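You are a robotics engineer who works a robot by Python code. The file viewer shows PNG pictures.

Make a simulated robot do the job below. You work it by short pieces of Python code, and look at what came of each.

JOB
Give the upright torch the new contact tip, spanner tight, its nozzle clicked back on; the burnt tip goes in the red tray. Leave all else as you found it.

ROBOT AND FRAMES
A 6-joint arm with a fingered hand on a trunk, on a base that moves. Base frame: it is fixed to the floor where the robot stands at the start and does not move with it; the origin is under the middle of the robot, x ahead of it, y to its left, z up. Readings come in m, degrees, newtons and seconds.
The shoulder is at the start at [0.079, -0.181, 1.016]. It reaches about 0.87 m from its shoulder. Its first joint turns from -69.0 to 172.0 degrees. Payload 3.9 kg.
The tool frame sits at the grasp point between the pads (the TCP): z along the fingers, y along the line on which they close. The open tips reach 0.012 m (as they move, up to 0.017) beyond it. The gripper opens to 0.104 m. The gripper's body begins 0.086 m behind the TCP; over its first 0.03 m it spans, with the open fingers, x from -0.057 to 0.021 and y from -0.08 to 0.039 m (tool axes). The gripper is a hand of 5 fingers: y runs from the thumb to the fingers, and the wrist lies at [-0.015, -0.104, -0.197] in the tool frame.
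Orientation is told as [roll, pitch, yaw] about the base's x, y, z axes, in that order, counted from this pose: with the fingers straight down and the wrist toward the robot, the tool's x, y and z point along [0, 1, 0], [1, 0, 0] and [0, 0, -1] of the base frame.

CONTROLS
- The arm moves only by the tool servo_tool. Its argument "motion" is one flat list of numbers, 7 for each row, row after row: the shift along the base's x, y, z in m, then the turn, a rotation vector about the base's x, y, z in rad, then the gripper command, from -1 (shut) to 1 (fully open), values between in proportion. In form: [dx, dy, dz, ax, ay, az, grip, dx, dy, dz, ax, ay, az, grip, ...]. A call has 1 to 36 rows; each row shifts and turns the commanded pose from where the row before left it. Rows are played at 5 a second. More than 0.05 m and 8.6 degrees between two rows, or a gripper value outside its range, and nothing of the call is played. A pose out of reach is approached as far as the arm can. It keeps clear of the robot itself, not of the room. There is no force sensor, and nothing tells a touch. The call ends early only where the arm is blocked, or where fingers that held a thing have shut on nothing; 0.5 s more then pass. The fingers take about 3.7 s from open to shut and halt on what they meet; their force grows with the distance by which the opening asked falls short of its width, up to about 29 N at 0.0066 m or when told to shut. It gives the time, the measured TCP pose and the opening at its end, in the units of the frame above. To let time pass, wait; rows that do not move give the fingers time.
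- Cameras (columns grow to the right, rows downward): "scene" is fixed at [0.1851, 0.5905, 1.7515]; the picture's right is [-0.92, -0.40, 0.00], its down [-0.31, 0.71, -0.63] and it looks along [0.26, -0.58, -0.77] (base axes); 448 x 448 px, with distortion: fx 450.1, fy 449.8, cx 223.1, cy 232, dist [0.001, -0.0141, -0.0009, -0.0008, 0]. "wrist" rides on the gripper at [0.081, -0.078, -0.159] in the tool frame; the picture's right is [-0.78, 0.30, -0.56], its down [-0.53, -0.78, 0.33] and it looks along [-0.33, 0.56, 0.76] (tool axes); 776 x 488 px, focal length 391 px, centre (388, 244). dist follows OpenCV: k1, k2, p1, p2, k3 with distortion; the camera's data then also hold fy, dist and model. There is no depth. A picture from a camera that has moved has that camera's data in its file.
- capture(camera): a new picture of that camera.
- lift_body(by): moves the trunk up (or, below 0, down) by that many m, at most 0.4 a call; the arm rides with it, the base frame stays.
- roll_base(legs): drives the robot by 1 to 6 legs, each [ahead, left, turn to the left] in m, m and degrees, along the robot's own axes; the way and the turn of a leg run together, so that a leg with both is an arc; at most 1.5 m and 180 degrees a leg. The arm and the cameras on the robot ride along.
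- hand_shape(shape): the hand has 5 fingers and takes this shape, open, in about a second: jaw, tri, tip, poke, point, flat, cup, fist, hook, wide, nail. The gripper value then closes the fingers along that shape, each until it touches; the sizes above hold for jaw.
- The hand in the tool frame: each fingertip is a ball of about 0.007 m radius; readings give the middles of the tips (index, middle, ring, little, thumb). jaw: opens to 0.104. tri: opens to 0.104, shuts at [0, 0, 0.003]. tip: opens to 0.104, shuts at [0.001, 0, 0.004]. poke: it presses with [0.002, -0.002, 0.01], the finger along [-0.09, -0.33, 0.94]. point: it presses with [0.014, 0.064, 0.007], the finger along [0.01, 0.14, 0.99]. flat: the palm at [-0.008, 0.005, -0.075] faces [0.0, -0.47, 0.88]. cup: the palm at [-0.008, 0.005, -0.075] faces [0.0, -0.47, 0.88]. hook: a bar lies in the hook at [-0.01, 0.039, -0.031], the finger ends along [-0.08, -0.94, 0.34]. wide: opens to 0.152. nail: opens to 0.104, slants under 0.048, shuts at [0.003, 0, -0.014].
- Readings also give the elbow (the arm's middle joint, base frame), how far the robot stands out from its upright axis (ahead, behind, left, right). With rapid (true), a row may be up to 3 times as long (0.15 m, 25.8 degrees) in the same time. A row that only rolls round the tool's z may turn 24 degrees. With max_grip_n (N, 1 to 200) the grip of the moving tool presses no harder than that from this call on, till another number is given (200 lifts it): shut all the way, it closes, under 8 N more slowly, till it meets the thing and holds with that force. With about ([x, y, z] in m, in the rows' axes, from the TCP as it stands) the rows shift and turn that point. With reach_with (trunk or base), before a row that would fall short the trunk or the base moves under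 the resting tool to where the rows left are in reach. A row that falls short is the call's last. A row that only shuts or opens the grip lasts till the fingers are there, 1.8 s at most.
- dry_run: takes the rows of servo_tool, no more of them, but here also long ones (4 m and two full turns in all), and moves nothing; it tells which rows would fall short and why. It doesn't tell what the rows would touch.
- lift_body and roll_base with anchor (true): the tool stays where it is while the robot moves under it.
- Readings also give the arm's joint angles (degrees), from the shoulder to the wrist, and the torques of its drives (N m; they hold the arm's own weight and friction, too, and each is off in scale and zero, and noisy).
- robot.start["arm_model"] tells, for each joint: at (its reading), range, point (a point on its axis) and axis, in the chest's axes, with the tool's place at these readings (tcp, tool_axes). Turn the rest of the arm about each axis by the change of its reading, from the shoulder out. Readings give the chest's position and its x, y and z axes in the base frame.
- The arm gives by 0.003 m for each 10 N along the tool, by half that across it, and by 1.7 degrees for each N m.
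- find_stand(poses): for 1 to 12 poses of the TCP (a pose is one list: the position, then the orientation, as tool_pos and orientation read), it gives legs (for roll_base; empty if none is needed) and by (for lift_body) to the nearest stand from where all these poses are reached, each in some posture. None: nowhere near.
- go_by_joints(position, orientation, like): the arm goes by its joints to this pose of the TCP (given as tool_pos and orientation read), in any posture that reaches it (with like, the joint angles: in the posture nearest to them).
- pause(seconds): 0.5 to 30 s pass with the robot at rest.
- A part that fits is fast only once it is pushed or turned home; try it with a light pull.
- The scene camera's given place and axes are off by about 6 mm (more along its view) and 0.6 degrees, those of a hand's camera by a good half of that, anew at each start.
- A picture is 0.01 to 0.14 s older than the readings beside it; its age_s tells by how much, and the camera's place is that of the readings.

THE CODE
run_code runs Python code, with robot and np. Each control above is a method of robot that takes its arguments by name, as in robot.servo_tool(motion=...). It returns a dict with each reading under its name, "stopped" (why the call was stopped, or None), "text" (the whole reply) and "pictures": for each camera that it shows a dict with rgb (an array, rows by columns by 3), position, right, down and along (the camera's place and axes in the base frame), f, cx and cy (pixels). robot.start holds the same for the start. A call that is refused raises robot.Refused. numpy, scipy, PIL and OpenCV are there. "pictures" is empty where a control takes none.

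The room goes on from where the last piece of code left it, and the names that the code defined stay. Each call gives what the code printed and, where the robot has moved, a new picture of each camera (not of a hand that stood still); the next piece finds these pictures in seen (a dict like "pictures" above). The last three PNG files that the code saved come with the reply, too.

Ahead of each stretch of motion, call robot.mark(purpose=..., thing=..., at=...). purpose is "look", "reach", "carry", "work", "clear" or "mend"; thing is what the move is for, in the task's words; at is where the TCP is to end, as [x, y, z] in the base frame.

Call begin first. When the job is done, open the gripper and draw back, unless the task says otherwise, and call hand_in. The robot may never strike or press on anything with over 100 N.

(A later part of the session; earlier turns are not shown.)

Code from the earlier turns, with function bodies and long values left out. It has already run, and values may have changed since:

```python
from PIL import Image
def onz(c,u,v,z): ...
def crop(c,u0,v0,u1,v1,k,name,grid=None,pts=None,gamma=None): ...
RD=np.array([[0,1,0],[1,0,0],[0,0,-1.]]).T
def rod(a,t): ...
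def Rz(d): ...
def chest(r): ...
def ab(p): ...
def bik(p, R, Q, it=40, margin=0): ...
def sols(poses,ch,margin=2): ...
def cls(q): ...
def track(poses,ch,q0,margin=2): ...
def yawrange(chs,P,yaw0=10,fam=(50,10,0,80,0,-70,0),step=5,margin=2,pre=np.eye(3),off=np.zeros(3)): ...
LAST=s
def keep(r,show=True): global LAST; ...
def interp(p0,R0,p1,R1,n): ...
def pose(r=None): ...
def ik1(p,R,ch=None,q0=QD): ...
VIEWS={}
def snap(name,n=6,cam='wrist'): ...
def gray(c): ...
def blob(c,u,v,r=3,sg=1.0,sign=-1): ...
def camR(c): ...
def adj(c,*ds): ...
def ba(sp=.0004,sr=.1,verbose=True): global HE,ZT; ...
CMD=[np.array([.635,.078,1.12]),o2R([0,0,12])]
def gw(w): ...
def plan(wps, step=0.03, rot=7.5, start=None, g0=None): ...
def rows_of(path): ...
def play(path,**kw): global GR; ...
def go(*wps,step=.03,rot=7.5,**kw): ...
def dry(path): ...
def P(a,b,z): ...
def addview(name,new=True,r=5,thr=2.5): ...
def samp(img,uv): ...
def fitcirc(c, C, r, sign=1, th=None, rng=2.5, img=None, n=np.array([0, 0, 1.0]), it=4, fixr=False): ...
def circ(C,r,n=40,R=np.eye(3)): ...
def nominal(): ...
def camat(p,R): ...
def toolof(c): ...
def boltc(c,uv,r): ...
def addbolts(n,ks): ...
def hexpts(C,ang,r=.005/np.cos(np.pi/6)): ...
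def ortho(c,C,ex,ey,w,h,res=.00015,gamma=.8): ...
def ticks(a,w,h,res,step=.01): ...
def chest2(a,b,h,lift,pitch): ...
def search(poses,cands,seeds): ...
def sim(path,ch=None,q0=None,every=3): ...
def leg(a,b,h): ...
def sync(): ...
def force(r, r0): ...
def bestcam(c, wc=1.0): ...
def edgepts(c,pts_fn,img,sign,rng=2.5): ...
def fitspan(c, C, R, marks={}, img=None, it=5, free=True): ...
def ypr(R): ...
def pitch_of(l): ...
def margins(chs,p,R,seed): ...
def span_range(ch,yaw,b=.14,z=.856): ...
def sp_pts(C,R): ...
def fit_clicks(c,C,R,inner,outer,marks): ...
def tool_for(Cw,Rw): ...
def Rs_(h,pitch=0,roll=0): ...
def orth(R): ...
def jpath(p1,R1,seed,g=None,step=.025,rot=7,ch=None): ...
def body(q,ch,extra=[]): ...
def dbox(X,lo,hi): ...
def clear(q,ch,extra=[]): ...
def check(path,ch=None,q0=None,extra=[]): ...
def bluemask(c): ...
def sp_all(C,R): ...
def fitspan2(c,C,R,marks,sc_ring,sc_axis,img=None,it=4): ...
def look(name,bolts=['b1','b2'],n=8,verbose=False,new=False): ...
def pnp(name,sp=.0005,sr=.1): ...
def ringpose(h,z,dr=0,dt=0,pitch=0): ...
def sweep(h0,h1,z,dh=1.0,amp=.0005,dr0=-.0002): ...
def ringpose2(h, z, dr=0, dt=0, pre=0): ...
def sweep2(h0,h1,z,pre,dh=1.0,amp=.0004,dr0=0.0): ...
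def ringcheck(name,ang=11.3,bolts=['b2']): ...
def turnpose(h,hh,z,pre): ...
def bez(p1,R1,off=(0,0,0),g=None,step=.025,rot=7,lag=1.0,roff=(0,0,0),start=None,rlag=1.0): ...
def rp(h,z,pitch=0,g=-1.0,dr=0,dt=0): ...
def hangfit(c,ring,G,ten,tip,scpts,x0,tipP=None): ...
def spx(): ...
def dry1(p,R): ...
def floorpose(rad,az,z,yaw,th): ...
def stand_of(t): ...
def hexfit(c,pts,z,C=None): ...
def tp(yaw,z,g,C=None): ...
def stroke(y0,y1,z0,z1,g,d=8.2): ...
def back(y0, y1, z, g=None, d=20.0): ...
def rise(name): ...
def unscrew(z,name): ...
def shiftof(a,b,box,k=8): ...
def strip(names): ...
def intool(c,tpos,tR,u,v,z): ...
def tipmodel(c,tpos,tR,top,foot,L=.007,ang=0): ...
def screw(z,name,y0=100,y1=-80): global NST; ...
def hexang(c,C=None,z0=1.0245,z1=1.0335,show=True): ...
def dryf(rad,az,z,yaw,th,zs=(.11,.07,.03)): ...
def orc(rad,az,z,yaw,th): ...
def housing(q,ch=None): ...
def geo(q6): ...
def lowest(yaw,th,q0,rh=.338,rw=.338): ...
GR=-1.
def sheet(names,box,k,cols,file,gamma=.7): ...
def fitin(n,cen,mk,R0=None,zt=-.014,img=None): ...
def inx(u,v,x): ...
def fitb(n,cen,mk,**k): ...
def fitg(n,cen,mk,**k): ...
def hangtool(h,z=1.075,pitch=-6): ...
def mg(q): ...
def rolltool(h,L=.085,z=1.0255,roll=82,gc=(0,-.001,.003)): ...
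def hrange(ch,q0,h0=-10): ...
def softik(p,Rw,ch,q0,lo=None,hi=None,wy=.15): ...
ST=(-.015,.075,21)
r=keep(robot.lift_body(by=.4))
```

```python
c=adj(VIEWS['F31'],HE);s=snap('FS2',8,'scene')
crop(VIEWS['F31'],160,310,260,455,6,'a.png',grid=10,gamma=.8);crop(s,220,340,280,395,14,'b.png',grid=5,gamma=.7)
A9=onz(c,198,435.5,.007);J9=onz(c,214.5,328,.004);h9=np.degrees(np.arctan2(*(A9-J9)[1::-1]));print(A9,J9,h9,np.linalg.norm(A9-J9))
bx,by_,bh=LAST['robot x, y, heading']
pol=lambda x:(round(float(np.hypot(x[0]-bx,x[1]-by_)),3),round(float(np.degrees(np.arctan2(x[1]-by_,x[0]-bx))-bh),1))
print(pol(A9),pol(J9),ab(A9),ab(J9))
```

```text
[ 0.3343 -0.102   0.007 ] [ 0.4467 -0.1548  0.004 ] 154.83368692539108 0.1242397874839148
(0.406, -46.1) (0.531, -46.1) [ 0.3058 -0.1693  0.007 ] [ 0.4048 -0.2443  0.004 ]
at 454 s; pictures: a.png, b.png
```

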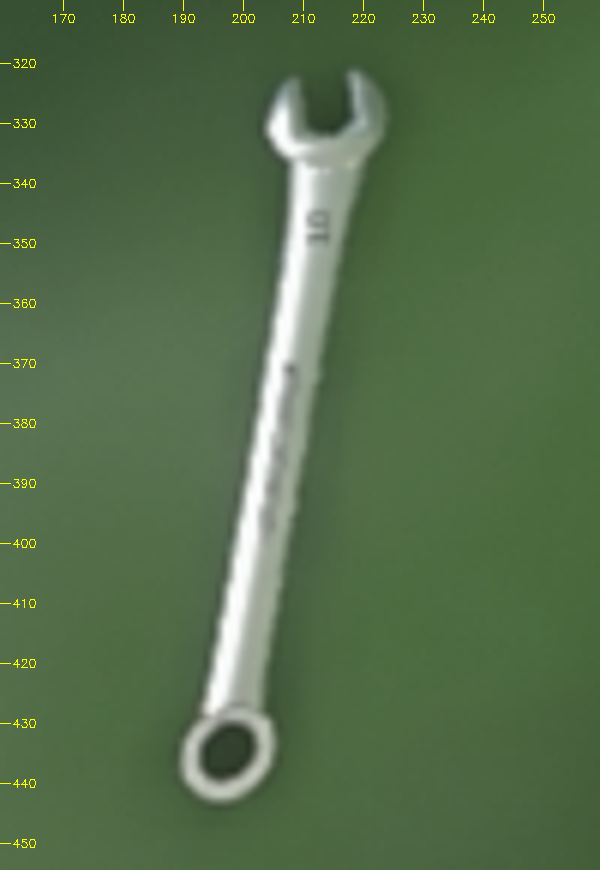

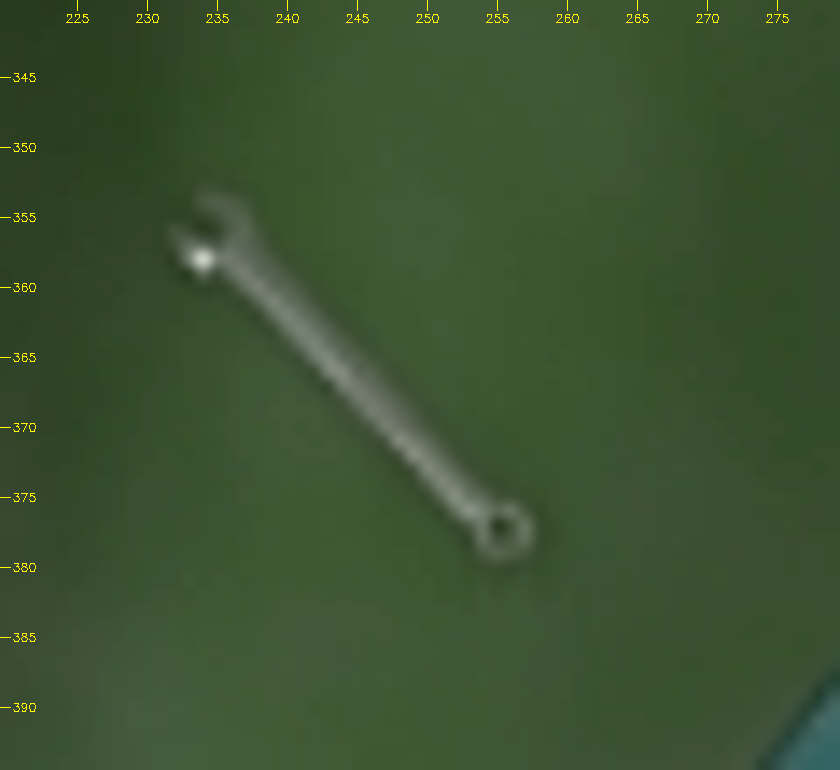

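```python
robot.mark(purpose='mend',thing='spanner that fell to the floor',at=[.30,-.16,0.0])
r=keep(robot.lift_body(by=-.248));sync();print(r['trunk travel left (down, up)']);chF=chest(LAST)
cF=snap('F32',6);c=adj(cF,HE);Image.fromarray(cF['rgb']).save('a.png')
IT=np.array([.0003,.0576,.0022])
def pushpose(ang,z,rad=.098,th=8):
    t=(-12-ang)/100;yaw=-35-58*t
    R=Rz(yaw)@rod([0,1,0],np.radians(th))@RD
    return np.array([A9[0],A9[1],z])+rad*Rz(ang)[:,0]-R@IT,R,1.
pa=bez(*pushpose(-12,.025)[:2],g=1.,step=.015)
dry(pa+[pushpose(a,.0085) for a in np.arange(-12,-113,-8)])
```

```text
stopped: None | t 458.0 pos [0.3829, -0.1359, 0.1424] ori [0.5, -0.4, -46.8] w 0.0 q [3.6, 18.0, 0.0, 89.1, 154.4, 54.2, -88.3]
[0.0, 0.457]
every row is in reach
fingertips at the last pose, as now bent (base frame): [[0.308, -0.144, 0.031], [0.296, -0.143, 0.072], [0.279, -0.142, 0.079], [0.267, -0.141, 0.085], [0.306, -0.133, 0.034]]
at 458 s; pictures: scene, wrist, a.png
```

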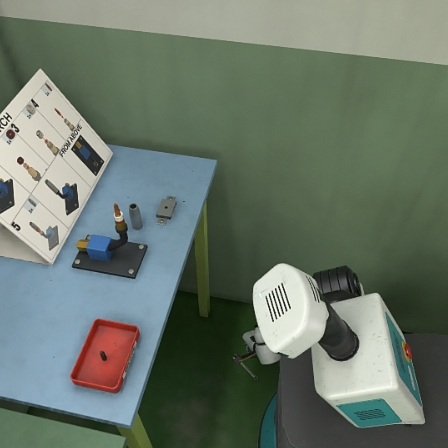

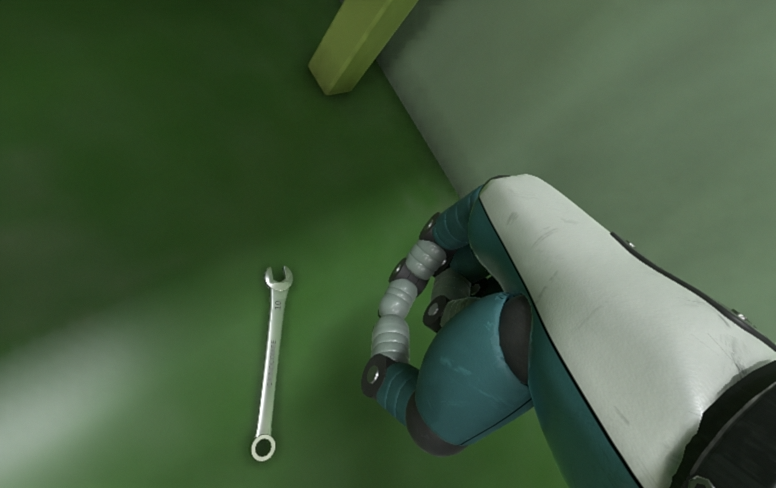

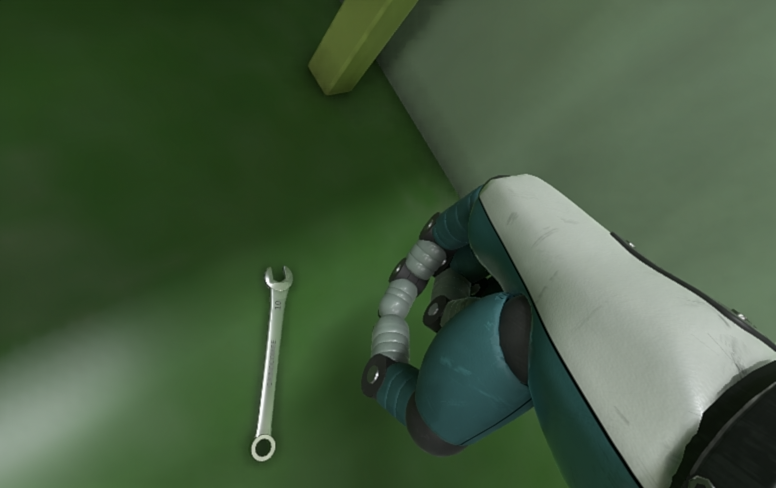

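```python
A9=onz(c,263.5,447.5,.007);J9=onz(c,278.5,275.5,.004);h9=np.degrees(np.arctan2(*(A9-J9)[1::-1]));print(A9,J9,h9)
pa=bez(*pushpose(-12,.018)[:2],g=1.,step=.011)
r=play(pa,max_grip_n=25);print(r['fingertips'],r['joint torques'])
cF=snap('F33',4);c=adj(cF,HE);p,R=toolof(c);print(p+R@np.array(r['fingertips'][0]))
```

```text
[ 0.3343 -0.1028  0.007 ] [ 0.4455 -0.155   0.004 ] 154.85517836497206
stopped: None | t 460.9 pos [0.3836, -0.0901, 0.0278] ori [0.2, 8.3, -35.2] w 0.0951 q [22.7, 11.7, 0.0, 48.6, 151.3, 27.7, -96.3]
   off cmd mm [ 0.1  0.8 -0.4] deg [ 0.33  0.13 -0.23]
[[0.0014, 0.0536, 0.0038], [-0.0087, -0.0041, -0.0463], [-0.0246, -0.0069, -0.0554], [-0.0369, -0.0084, -0.0618], [0.0005, -0.06, 0.0023]] [2.01, 4.57, -0.07, 3.61, 0.22, 0.04, -0.03]
[ 0.4269 -0.117   0.0162]
at 462 s; pictures: scene, wrist
```

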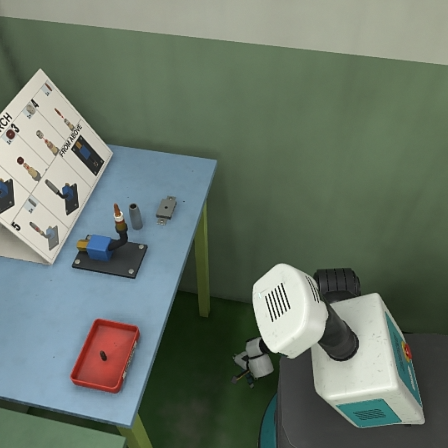

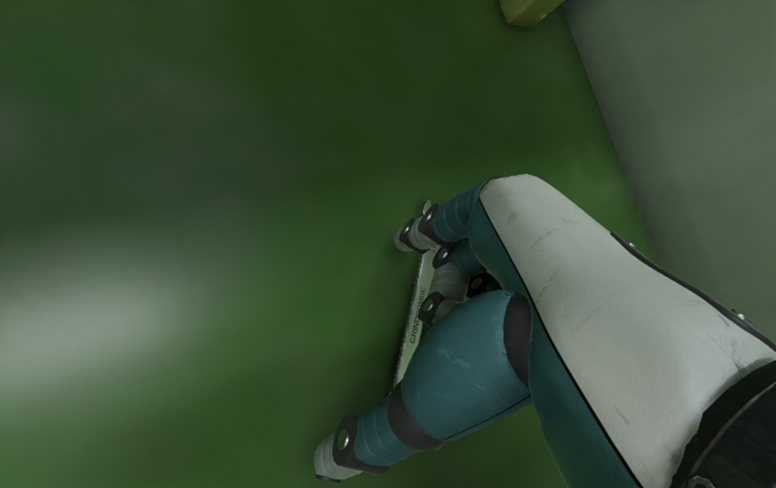

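```python
IT=np.array([.001,.0545,.0032])
pa=[pushpose(-13,.012),pushpose(-15,.0082)]+[pushpose(a,.008) for a in np.arange(-19,-116,-6)]+[pushpose(-112,.014),pushpose(-108,.03)]
dry(pa);r=play(pa);print(r['fingertips'])
cF=snap('F34',4);c=adj(cF,HE)
```

```text
every row is in reach
fingertips at the last pose, as now bent (base frame): [[0.304, -0.195, 0.028], [0.294, -0.145, 0.087], [0.278, -0.143, 0.096], [0.266, -0.142, 0.103], [0.305, -0.082, 0.047]]
stopped: None | t 468.6 pos [0.303, -0.1414, 0.0416] ori [0.0, 8.2, -90.7] w 0.0951 q [16.3, 12.8, 0.0, 55.8, 162.7, 54.2, -54.5]
   off cmd mm [-0.7  1.1  0.8] deg [ 0.2  -0.   -0.02]
[[0.0014, 0.0536, 0.0038], [-0.0087, -0.0041, -0.0463], [-0.0246, -0.0069, -0.0554], [-0.0369, -0.0084, -0.0618], [0.0005, -0.06, 0.0023]]
at 469 s; pictures: scene, wrist
```

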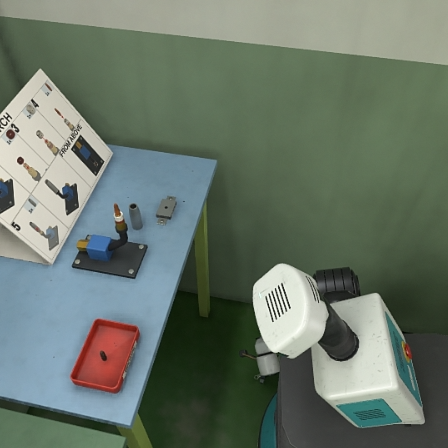

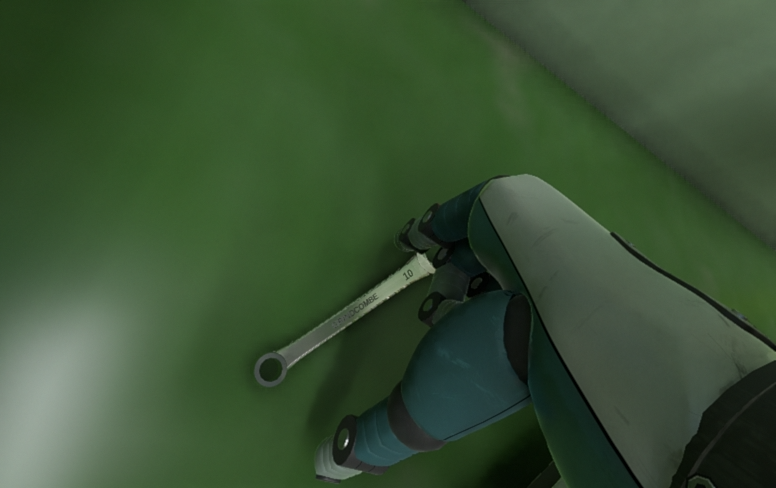

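```python
A9=onz(c,270.5,370,.007);S9=onz(c,408,274,.0045);h9=np.degrees(np.arctan2(*(A9-S9)[1::-1]));print(A9,S9,h9,np.linalg.norm(A9-S9))
Pn=A9-.0665*Rz(h9)[:,0];Pn[2]=.007
Rg=Rz(h9-90)@rod([0,1,0],np.radians(6))@RD
pg2=Pn-Rg@[.003,-.002,-.0142];w=pg2+Rg@[-.015,-.104,-.197];print(pol(w))
for hb in (9,12,15,18,21):
    Bc=w-.342*Rz(hb-51)[:,0];print(hb,ab(Bc).round(3),np.round(leg(*ab(Bc)[:2],hb),3),h9-90-hb)
```

```text
[ 0.3334 -0.1038  0.007 ] [ 0.2815 -0.1886  0.0045] 58.539562620985016 0.09941279571080167
(0.324, -59.8)
9 [-0.014  0.101  0.199] [  0.006   0.026 -12.1  ] -40.460437379014984
12 [-0.029  0.09   0.199] [-0.008  0.016 -9.1  ] -43.460437379014984
15 [-0.042  0.079  0.199] [-0.023  0.006 -6.1  ] -46.460437379014984
18 [-0.055  0.066  0.199] [-0.037 -0.004 -3.1  ] -49.460437379014984
21 [-0.067  0.053  0.199] [-0.051 -0.014 -0.1  ] -52.460437379014984
at 469 s; pictures: none, as the robot has not moved
```

```python
hb=12;Bc=w-.342*Rz(hb-51)[:,0]
r=keep(robot.roll_base(legs=[leg(*ab(Bc)[:2],hb)]));sync()
bx,by_,bh=LAST['robot x, y, heading'];chF=chest(LAST);print(pol(w))
pa=bez(pg2+[0,0,.022],Rg,off=.006*Rz(bh-50)[:,0],g=gw(.019),step=.01,rot=4.6)
t=robot.dry_run(motion=rows_of(pa+[(pg2+[0,0,.012],Rg,GR),(pg2+[0,0,.005],Rg,GR),(pg2,Rg,GR)]))['text'];print(t)
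if 'every row' in t:
    r=play(pa)
    cF=snap('F35',6);c=adj(cF,HE);tpn,tRn=toolof(c);print(tpn,r['fingertips']);crop(cF,220,210,470,410,4,'a.png',grid=10,gamma=.7)
```

```text
stopped: None | t 472.6 pos [0.253, -0.1821, 0.0392] ori [0.0, 8.3, -99.8] w 0.0951 q [16.3, 12.8, 0.0, 55.9, 162.7, 54.1, -54.5]
(0.34, -51.7)
every row is in reach
fingertips at the last pose, as now bent (base frame): [[0.343, -0.189, -0.015], [0.293, -0.17, 0.042], [0.283, -0.183, 0.051], [0.276, -0.193, 0.057], [0.246, -0.13, -0.001]]
stopped: None | t 476.3 pos [0.2974, -0.1621, 0.0167] ori [0.0, 6.0, -31.1] w 0.0191 q [18.0, 12.7, 0.0, 47.6, 140.8, 16.7, -95.7]
   off cmd mm [-0.2  1.3  2. ] deg [-0.   -0.    0.36]
[ 0.2985 -0.1597  0.0158] [[0.0032, 0.0164, -0.0136], [-0.0087, -0.0041, -0.0463], [-0.0252, -0.0068, -0.055], [-0.0357, -0.0074, -0.0622], [0.0032, -0.0172, -0.0152]]
at 476 s; pictures: scene, wrist, a.png
```

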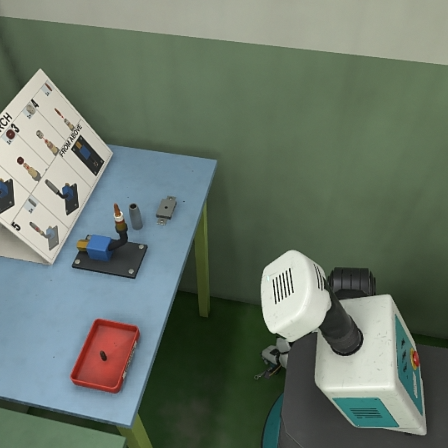

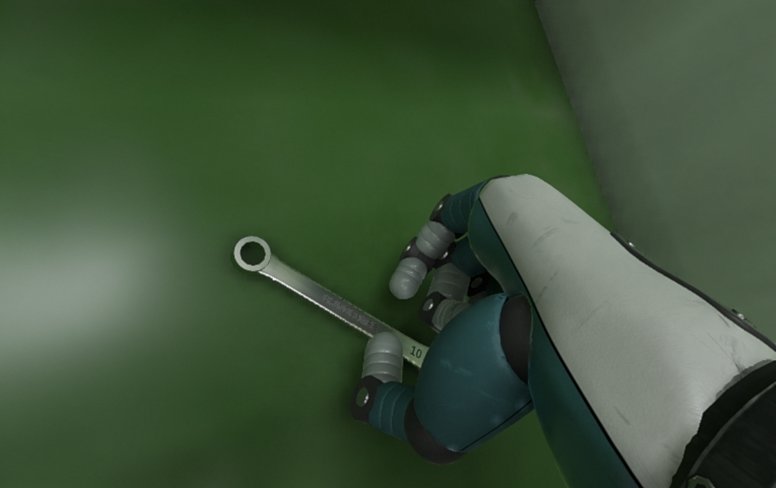

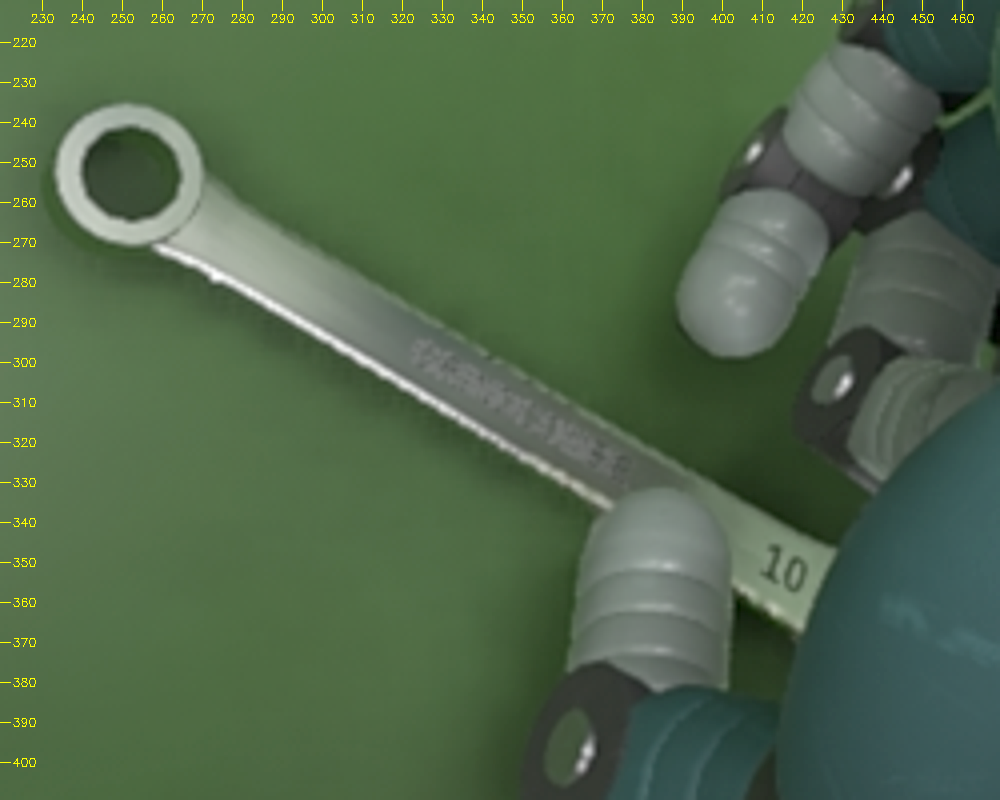

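```python
A9=onz(c,251.9,252.8,.007);S9=onz(c,415.5,351.5,.0045);h9=np.degrees(np.arctan2(*(A9-S9)[1::-1]));print(A9,h9)
Pn=A9-.0665*Rz(h9)[:,0];Pn[2]=.007
Rg=Rz(h9-90)@rod([0,1,0],np.radians(6))@RD
pg2=Pn-Rg@[.003,-.0005,-.0142];pt=CMD[0]+(pg2-tpn);pt[2]=-.0078;print((pg2-tpn)*1e3,pt)
pa=[(pt+[0,0,dz],Rg,GR) for dz in (.016,.011,.007,.004,.002,.001,0)]
r=play(pa);print(r['fingertips'][0],r['fingertips'][4],r['joint torques'])
snap('F36',3)
r=play([(CMD[0].copy(),CMD[1].copy(),-1.)]*2,max_grip_n=5);print(r['fingertips'][0],r['fingertips'][4],r['joint torques'])
snap('F37',3)
r=play([(pt+[0,0,.0015],Rg,-1.),(pt+[0,0,.003],Rg,-1.),(pt+[0,0,.003],Rg,-1.)]);print(r['fingertips'][0],r['fingertips'][4],r['joint torques'])
snap('F38',3)
r=play([(CMD[0].copy(),CMD[1].copy(),-1.)]*8,max_grip_n=25);print(r['fingertips'],r['joint torques'])
snap('F39',3)
sheet(['F36','F37','F38','F39'],(210,200,470,400),2,2,'a.png')
sheet(['F37','F38','F39'],(350,280,440,360),4,3,'b.png')
```

```text
[ 0.3343 -0.1026  0.007 ] 58.52903571340531
[ -1.322   -1.676  -22.9496] [ 0.2963 -0.165  -0.0078]
stopped: None | t 477.8 pos [0.2968, -0.1638, -0.0051] ori [0.1, 6.0, -31.2] w 0.0192 q [27.2, 9.6, 0.0, 31.1, 111.5, 13.0, -68.7]
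   off cmd mm [0.5 1.2 2.7] deg [ 0.08 -0.05  0.26]
[0.0032, 0.0164, -0.0136] [0.0032, -0.0172, -0.0152] [1.62, 3.2, -0.1, 1.88, -0.16, 0.31, 0.01]
stopped: None | t 479.5 pos [0.2957, -0.1649, -0.0049] ori [0.1, 6.1, -31.2] w 0.0061 q [27.4, 9.6, 0.0, 30.7, 111.0, 13.1, -68.2]
   off cmd mm [-0.6  0.1  2.9] deg [0.14 0.03 0.26]
[0.0042, 0.0077, -0.0139] [0.0024, -0.0133, -0.015] [3.0, 3.54, 0.02, 1.93, -0.08, 0.12, -0.05]
stopped: None | t 480.9 pos [0.2958, -0.1651, -0.0039] ori [0.1, 6.1, -31.2] w 0.006 q [25.9, 10.1, 0.0, 33.2, 116.5, 13.2, -73.3]
   off cmd mm [-0.5 -0.1  0.9] deg [0.14 0.03 0.26]
[0.0042, 0.0077, -0.0139] [0.0027, -0.013, -0.0145] [2.34, 3.61, -0.06, 2.17, -0.17, 0.14, 0.05]
stopped: None | t 482.7 pos [0.2962, -0.1648, -0.0037] ori [-0.1, 6.1, -31.2] w 0.0022 q [26.0, 10.2, 0.0, 33.2, 116.8, 13.1, -73.7]
   off cmd mm [-0.1  0.2  1.1] deg [-0.03  0.14  0.28]
[[0.0043, 0.0073, -0.0144], [-0.0076, -0.0019, -0.0574], [-0.0248, -0.0043, -0.0663], [-0.0371, -0.005, -0.071], [0.003, -0.0133, -0.0134]] [1.62, 3.98, -0.09, 1.55, -0.09, 0.22, 0.0]
at 483 s; pictures: scene, wrist, a.png, b.png
```

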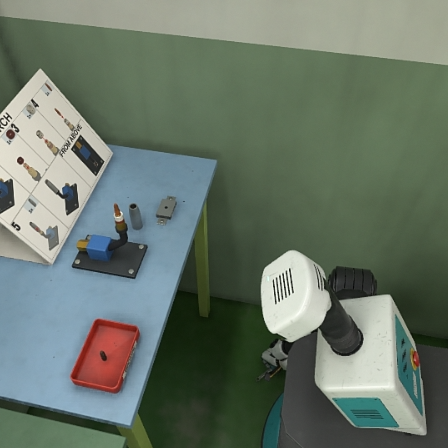

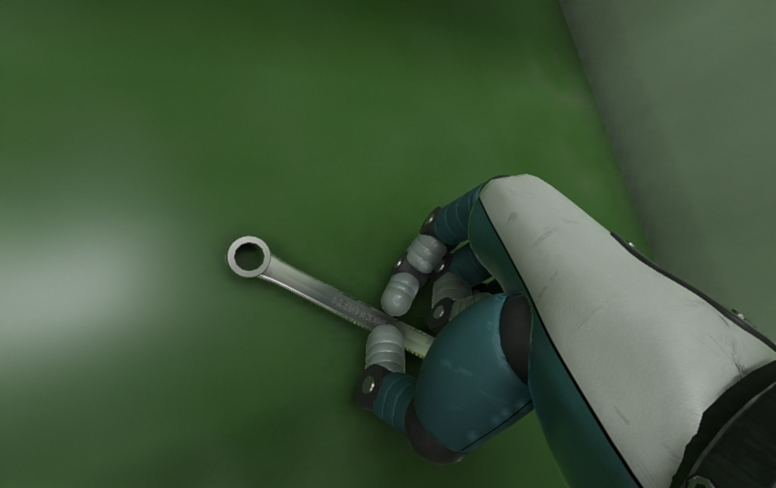

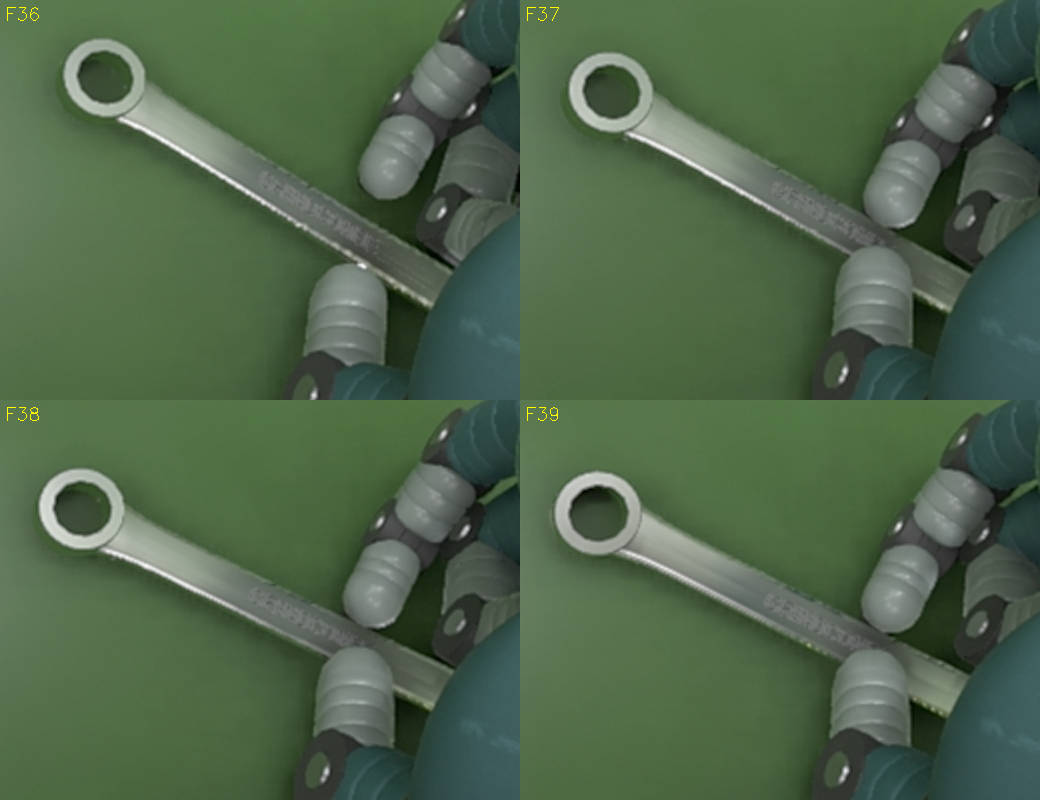

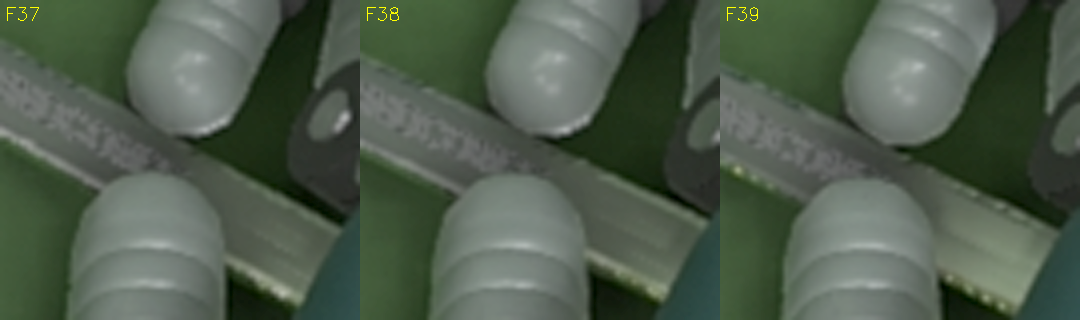

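```python
for n in ('F40','F41','F42'):
    r=keep(robot.pause(seconds=1.0));snap(n,3);print(r['fingertips'])
    if r['stopped']: break
ns=[n for n in ('F39','F40','F41','F42') if n in VIEWS]
sheet(ns,(210,200,470,400),2,2,'a.png');sheet(ns,(350,280,440,360),6,2,'b.png')
```

```text
stopped: None | t 483.7 pos [0.2962, -0.1647, -0.0037] ori [-0.1, 6.1, -31.2] w 0.002 q [26.0, 10.1, 0.0, 33.2, 116.7, 13.2, -73.6]
[[0.0043, 0.0073, -0.0144], [-0.0087, -0.0011, -0.0584], [-0.0248, -0.0043, -0.0663], [-0.0369, -0.0051, -0.0716], [0.003, -0.0133, -0.0134]]
stopped: None | t 484.7 pos [0.2958, -0.1646, -0.0035] ori [-0.1, 6.1, -31.2] w 0.0006 q [25.7, 10.2, 0.0, 33.7, 117.5, 13.3, -74.3]
[[0.0042, 0.0082, -0.0117], [-0.0087, -0.0011, -0.0584], [-0.0248, -0.0043, -0.0663], [-0.0369, -0.0051, -0.0716], [0.0018, -0.0118, -0.0146]]
stopped: None | t 485.7 pos [0.2965, -0.1628, -0.0031] ori [-0.1, 6.0, -31.2] w 0.0006 q [25.5, 10.3, 0.0, 33.9, 117.7, 13.3, -74.6]
[[0.0031, 0.0082, -0.0121], [-0.0087, -0.0011, -0.0584], [-0.0248, -0.0043, -0.0663], [-0.0369, -0.0051, -0.0716], [0.0018, -0.0118, -0.0146]]
at 486 s; pictures: scene, wrist, a.png, b.png
```

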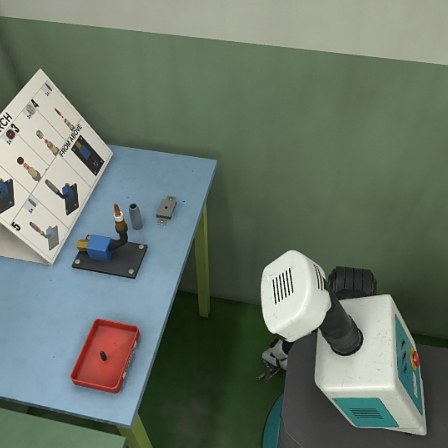

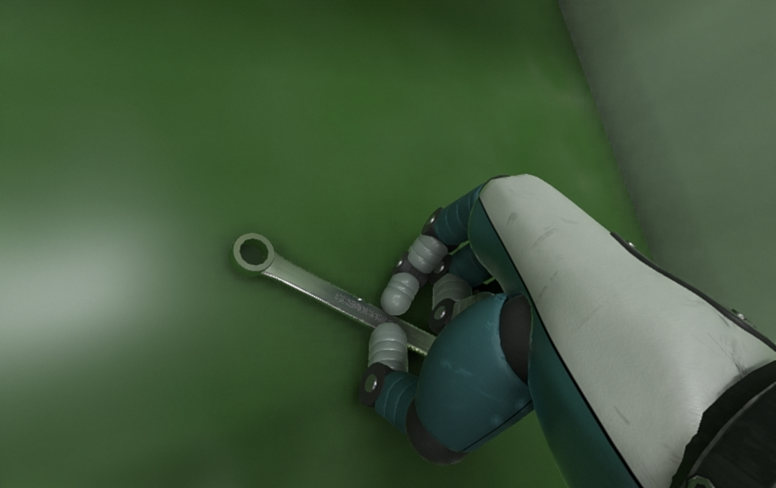

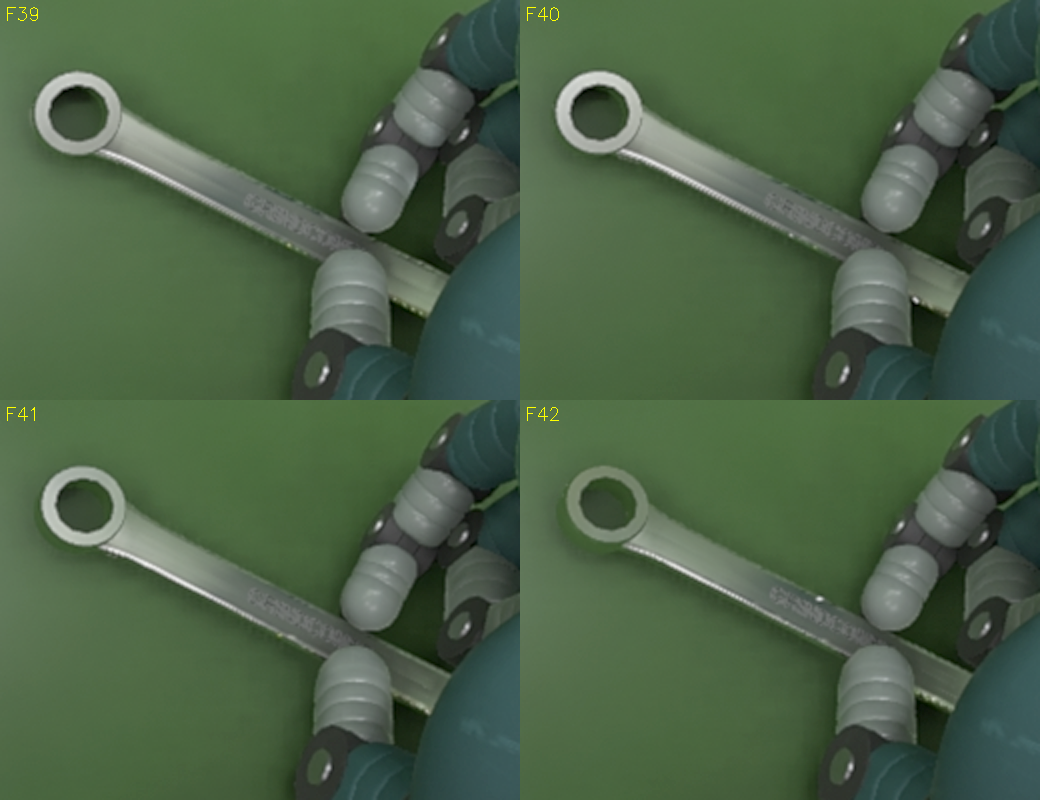

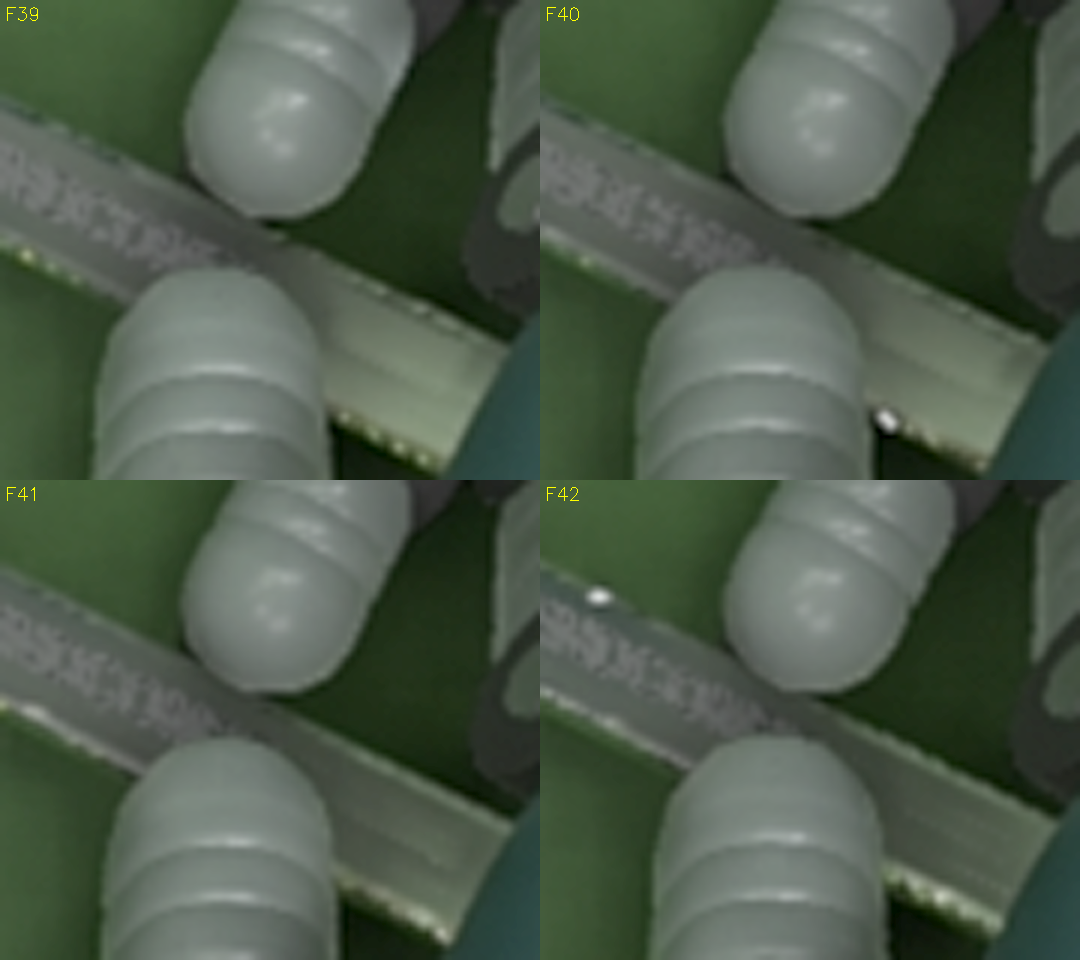

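```python
Ct,Rt=fitg('F42',(253.5,252.5),{'G':(337.5,297.5),'E':(391.5,325)},zt=-.009)
GR3=np.array([0,.0012,.0035])
def ringgrip(C,h,z,skew=20,th=-1.):
    R=Rz(h-90+skew)@rod([0,1,0],np.radians(th))@RD
    return np.array([C[0],C[1],z])-R@GR3,R
c=adj(VIEWS['F42'],HE);p,R=toolof(c);Cw=p+R@Ct;hw=ypr(R@Rt)[0]
for dr,dt_ in ((0,0),(.012,0),(.016,-.01),(.02,-.01),(.02,0)):
    C2=Cw+Rz(bh-48)@[dr,dt_,0];pp,RR=ringgrip(C2,hw,.005);print(dr,dt_,pol(pp+RR@[-.015,-.104,-.197]),ik1(pp,RR,q0=[27,9,0,30,100,13,-70]))
```

```text
F42 ring [68.5 -5.2 -9.4] ypr in hand [ 3.5 -0.6 -1.1] world [ 0.3287 -0.1022  0.0082] [62.2 -0.9  4.8] shank centre at pinch [ 3.  -1.1 -4.6] res 0.12
0 0 (0.322, -47.5) (array([ 26.9,   1.6,   0. ,  32. ,  53.1,  13.6, -35.3]), np.float64(0.0001))
0.012 0 (0.334, -47.5) (array([ 31.8,   1.3,   0. ,  21.3,  38.7,  17.7, -20.6]), np.float64(0.0012))
0.016 -0.01 (0.338, -49.2) (array([ 29.8,   2.2,   0. ,  24.8,  38.6,  16. , -20.3]), np.float64(0.0127))
0.02 -0.01 (0.342, -49.2) (array([ 28.9,   2.4,   0. ,  27.1,  39.1,  14.4, -20.7]), np.float64(0.0224))
0.02 0 (0.342, -47.6) (array([ 29.7,   2.1,   0. ,  27.5,  43.2,  13.8, -25.1]), np.float64(0.0214))
at 486 s; pictures: none, as the robot has not moved
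```

```python
for rel in (-38,-44,-50):
  for az in (-47,-51):
    h2=bh+rel+70
    _,RR=ringgrip([0,0],h2,0);w=np.array([bx,by_,0])+.342*Rz(bh+az)[:,0]
    C2=w-RR@[-.015,-.104,-.197]+RR@GR3
    zs=[z for z in np.arange(.010,-.004,-.001) if ik1(*ringgrip(C2,h2,z),q0=[27,9,0,30,100,20,-60])[1]<.002]
    Rn=Rz(h2-hw)@CMD[1];pn=C2-Rn@Ct;pn[2]=CMD[0][2]+.001
    print(rel,az,C2.round(4),h2,min(zs).round(4),pn.round(4),pol(pn+Rn@[-.015,-.104,-.197]),robot.dry_run(motion=rows_of(plan([(pn,Rn,-1.,.01,5)])))['text'].split('\n')[0][:100])
```

```text
-38 -47 [ 0.3415 -0.146  -0.1986] 43.9 0.003 [ 0.2919 -0.1934 -0.0038] (0.351, -51.8) every row is in reach
-38 -51 [ 0.3271 -0.165  -0.1986] 43.9 0.003 [ 0.2775 -0.2125 -0.0038] (0.353, -55.6) every row is in reach
-44 -47 [ 0.3373 -0.1567 -0.1986] 37.9 0.003 [ 0.283  -0.1987 -0.0038] (0.348, -51.9) every row is in reach
-44 -51 [ 0.3229 -0.1757 -0.1986] 37.9 0.002 [ 0.2686 -0.2177 -0.0038] (0.35, -55.8) every row is in reach
-50 -47 [ 0.3321 -0.1669 -0.1986] 31.9 0.002 [ 0.2737 -0.203  -0.0038] (0.345, -52.0) every row is in reach
-50 -51 [ 0.3177 -0.1859 -0.1986] 31.9 0.002 [ 0.2593 -0.222  -0.0038] (0.347, -55.9) every row is in reach
at 486 s; pictures: scene, wrist
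```

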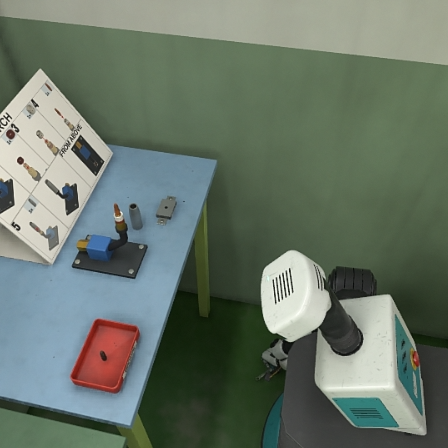

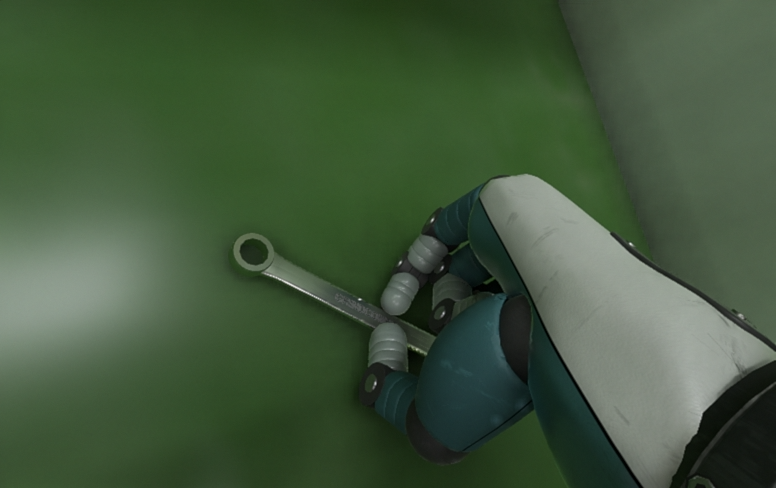

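```python
h2=bh-46+70;_,RR=ringgrip([0,0],h2,0);w=np.array([bx,by_,0])+.343*Rz(bh-49)[:,0]
C2=w-RR@[-.015,-.104,-.197]+RR@GR3
Rn=Rz(h2-hw)@CMD[1];pn=C2-Rn@Ct;pn[2]=CMD[0][2]+.0015
r=play(bez(pn,Rn,off=(0,0,.003),step=.008,rot=4),max_grip_n=5);print(r['fingertips'])
cF=snap('F43',4);crop(cF,190,180,470,410,4,'a.png',grid=10,gamma=.7);print(C2,h2)
```

```text
stopped: None | t 487.6 pos [0.273, -0.2093, -0.0013] ori [0.3, 5.9, -57.5] w 0.0037 q [26.3, 12.4, 0.0, 30.2, 130.0, 22.4, -62.1]
   off cmd mm [-0.7  1.2  2. ] deg [ 0.08 -0.31  0.24]
[[0.004, 0.0094, -0.0122], [-0.0093, -0.0016, -0.0582], [-0.0252, -0.0042, -0.0653], [-0.0373, -0.0056, -0.0696], [0.0033, -0.0122, -0.0163]]
[ 0.3295 -0.1704 -0.1986] 35.9
at 488 s; pictures: scene, wrist, a.png
```

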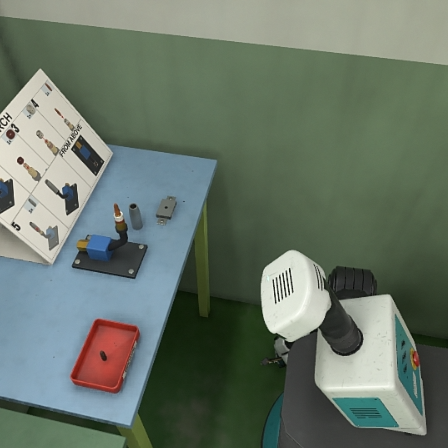

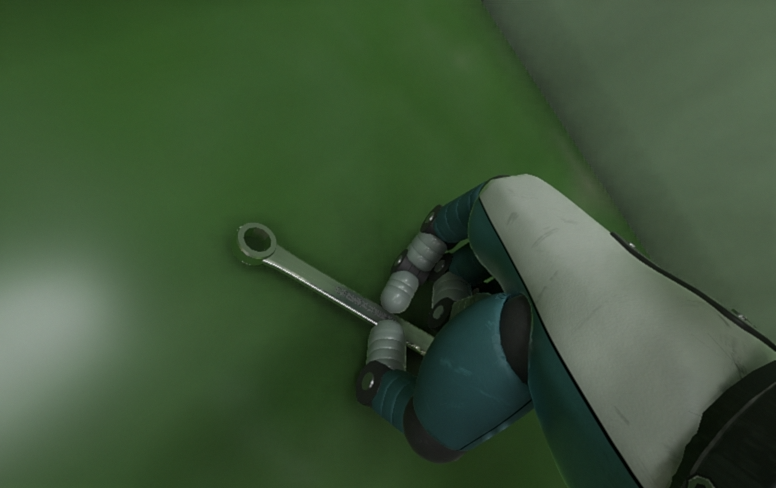

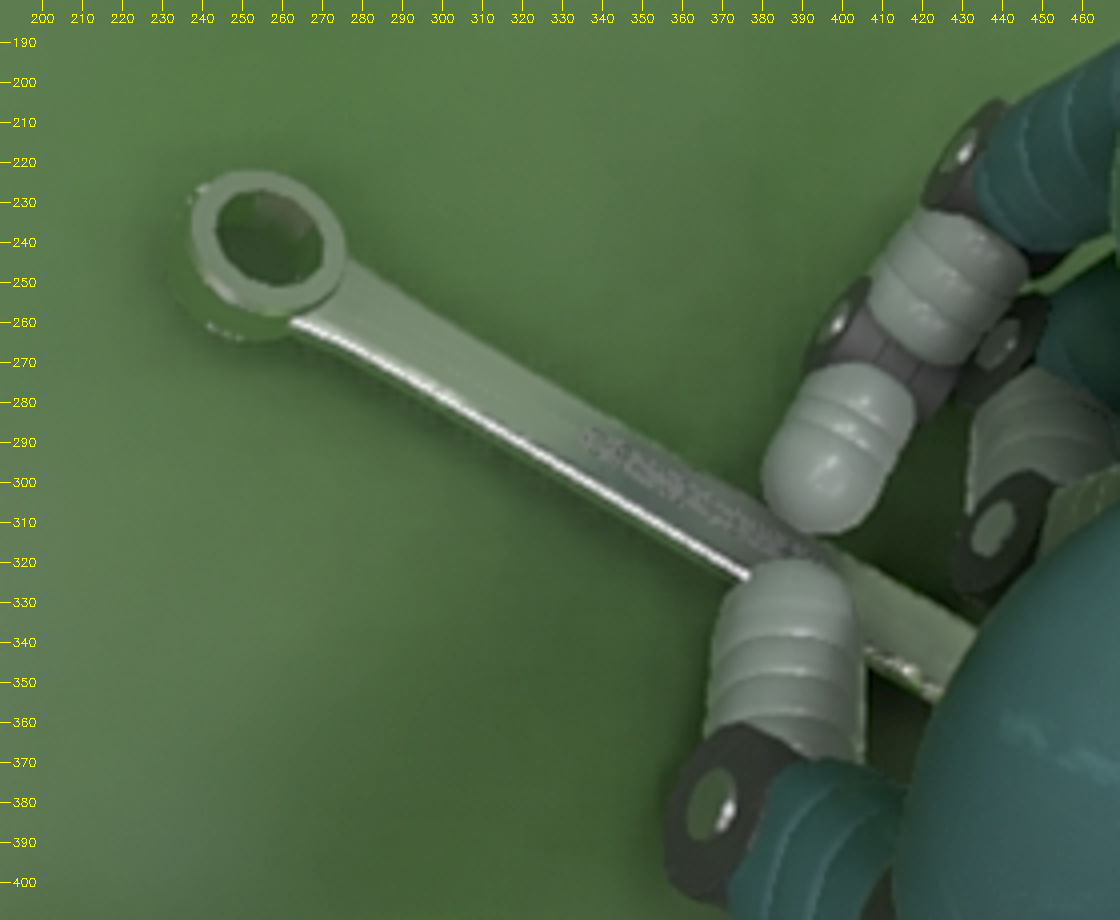

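```python
r=play([(CMD[0].copy(),CMD[1].copy(),gw(.02))])
cF=snap('F44',4);c=adj(cF,HE);crop(cF,190,180,470,410,4,'a.png',grid=10,gamma=.7)
pp,RR=ringgrip(C2,h2,.035)
pa=bez(pp,RR,off=(0,0,.008),step=.015);dry(pa);r=play(pa)
r=keep(robot.hand_shape(shape='tri'));GR=1.
cF=snap('F45',4)
```

```text
stopped: None | t 488.9 pos [0.273, -0.2091, -0.0014] ori [0.3, 6.1, -57.3] w 0.0201 q [26.3, 12.4, 0.0, 30.2, 130.0, 22.4, -62.2]
   off cmd mm [-0.7  1.4  1.9] deg [ 0.24 -0.2   0.44]
every row is in reach
fingertips at the last pose, as now bent (base frame): [[0.344, -0.177, 0.054], [0.319, -0.173, 0.088], [0.308, -0.186, 0.098], [0.3, -0.194, 0.104], [0.314, -0.156, 0.055]]
stopped: None | t 490.8 pos [0.3272, -0.1691, 0.0398] ori [-0.1, -0.9, -33.9] w 0.0197 q [15.8, 11.6, 0.0, 56.3, 130.5, 23.6, -85.5]
   off cmd mm [-1.2  0.6  1.3] deg [-0.03  0.14  0.2 ]
stopped: None | t 491.7 pos [0.3272, -0.1693, 0.0401] ori [-0.1, -1.0, -33.9] w 0.0967 q [15.8, 11.6, 0.0, 56.4, 130.5, 23.7, -85.4]
at 493 s; pictures: scene, wrist, a.png
```

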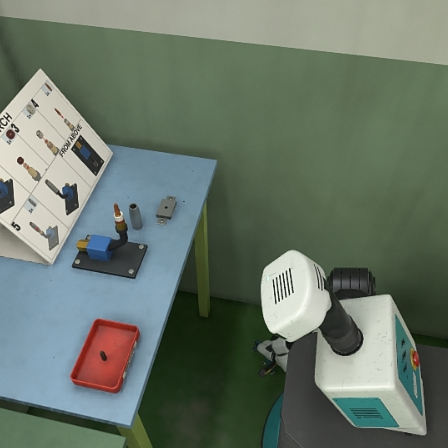

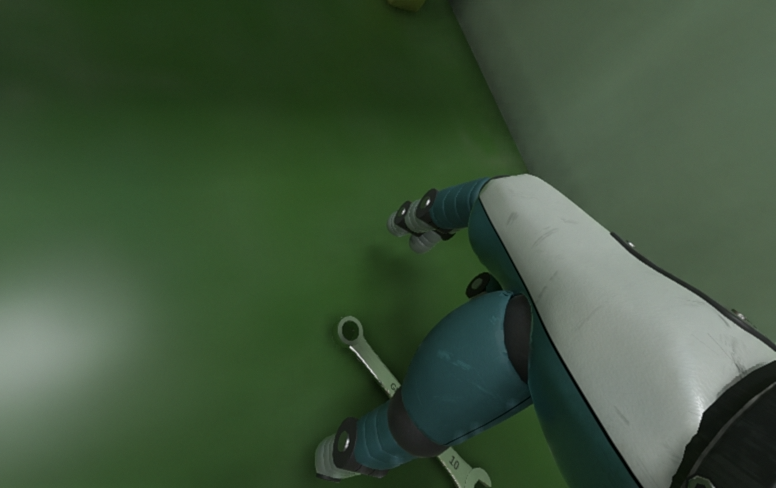

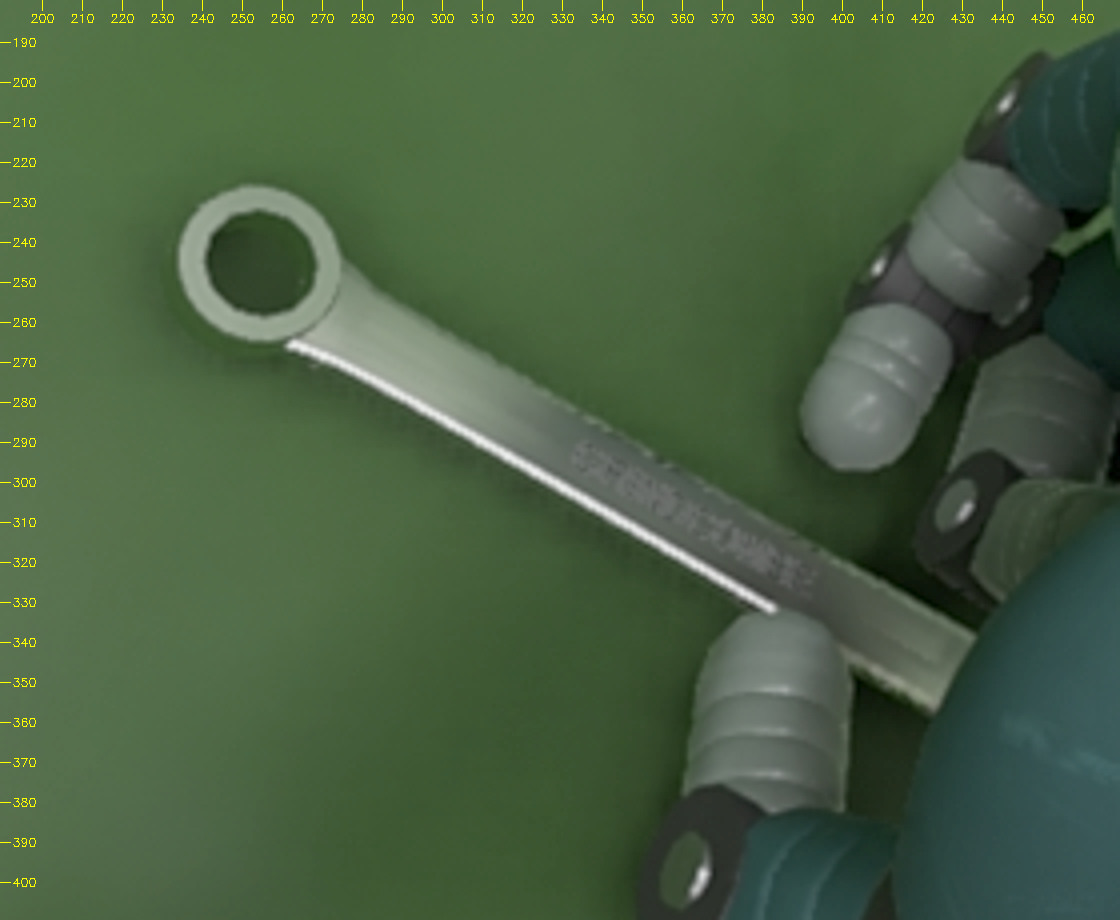

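```python
c=adj(VIEWS['F45'],HE);tpn,tRn=toolof(c)
A9=fitcirc(c,onz(c,350,330,.007),.0056,1,rng=3)[0];S9=onz(c,454,463,.0045);h9=np.degrees(np.arctan2(*(A9-S9)[1::-1]));print(A9,h9,onz(adj(VIEWS['F44'],HE),254.3,245,.007),tpn-CMD[0])
pp,RR=ringgrip(A9,h9,.016);d=(tpn-CMD[0])*[1,1,0]*.7
pa=plan([(pp-d,RR,gw(.02),.002)]);r=play(pa,max_grip_n=25);print(r['fingertips'])
cF=snap('F46',6);c=adj(cF,HE);tpn,tRn=toolof(c);print(tpn);crop(cF,320,270,440,380,8,'a.png',grid=10,gamma=.7)
```

```text
[ 0.3305 -0.1703  0.007 ] 33.038972371262226 [ 0.3313 -0.1686  0.007 ] [-0.001   0.0023  0.0025]
stopped: None | t 497.0 pos [0.3306, -0.1696, 0.0212] ori [0.0, -1.0, -36.9] w 0.0194 q [21.8, 9.6, 0.0, 45.7, 119.2, 22.9, -73.2]
   off cmd mm [0.4 1.6 1.7] deg [-0.   -0.    0.06]
[[0.009, 0.0168, 0.0047], [-0.0091, 0.0172, 0.004], [-0.0252, -0.0066, -0.056], [-0.0369, -0.0082, -0.0622], [-0.0004, -0.0176, 0.0033]]
[ 0.3309 -0.1686  0.0217]
at 497 s; pictures: scene, wrist, a.png
```

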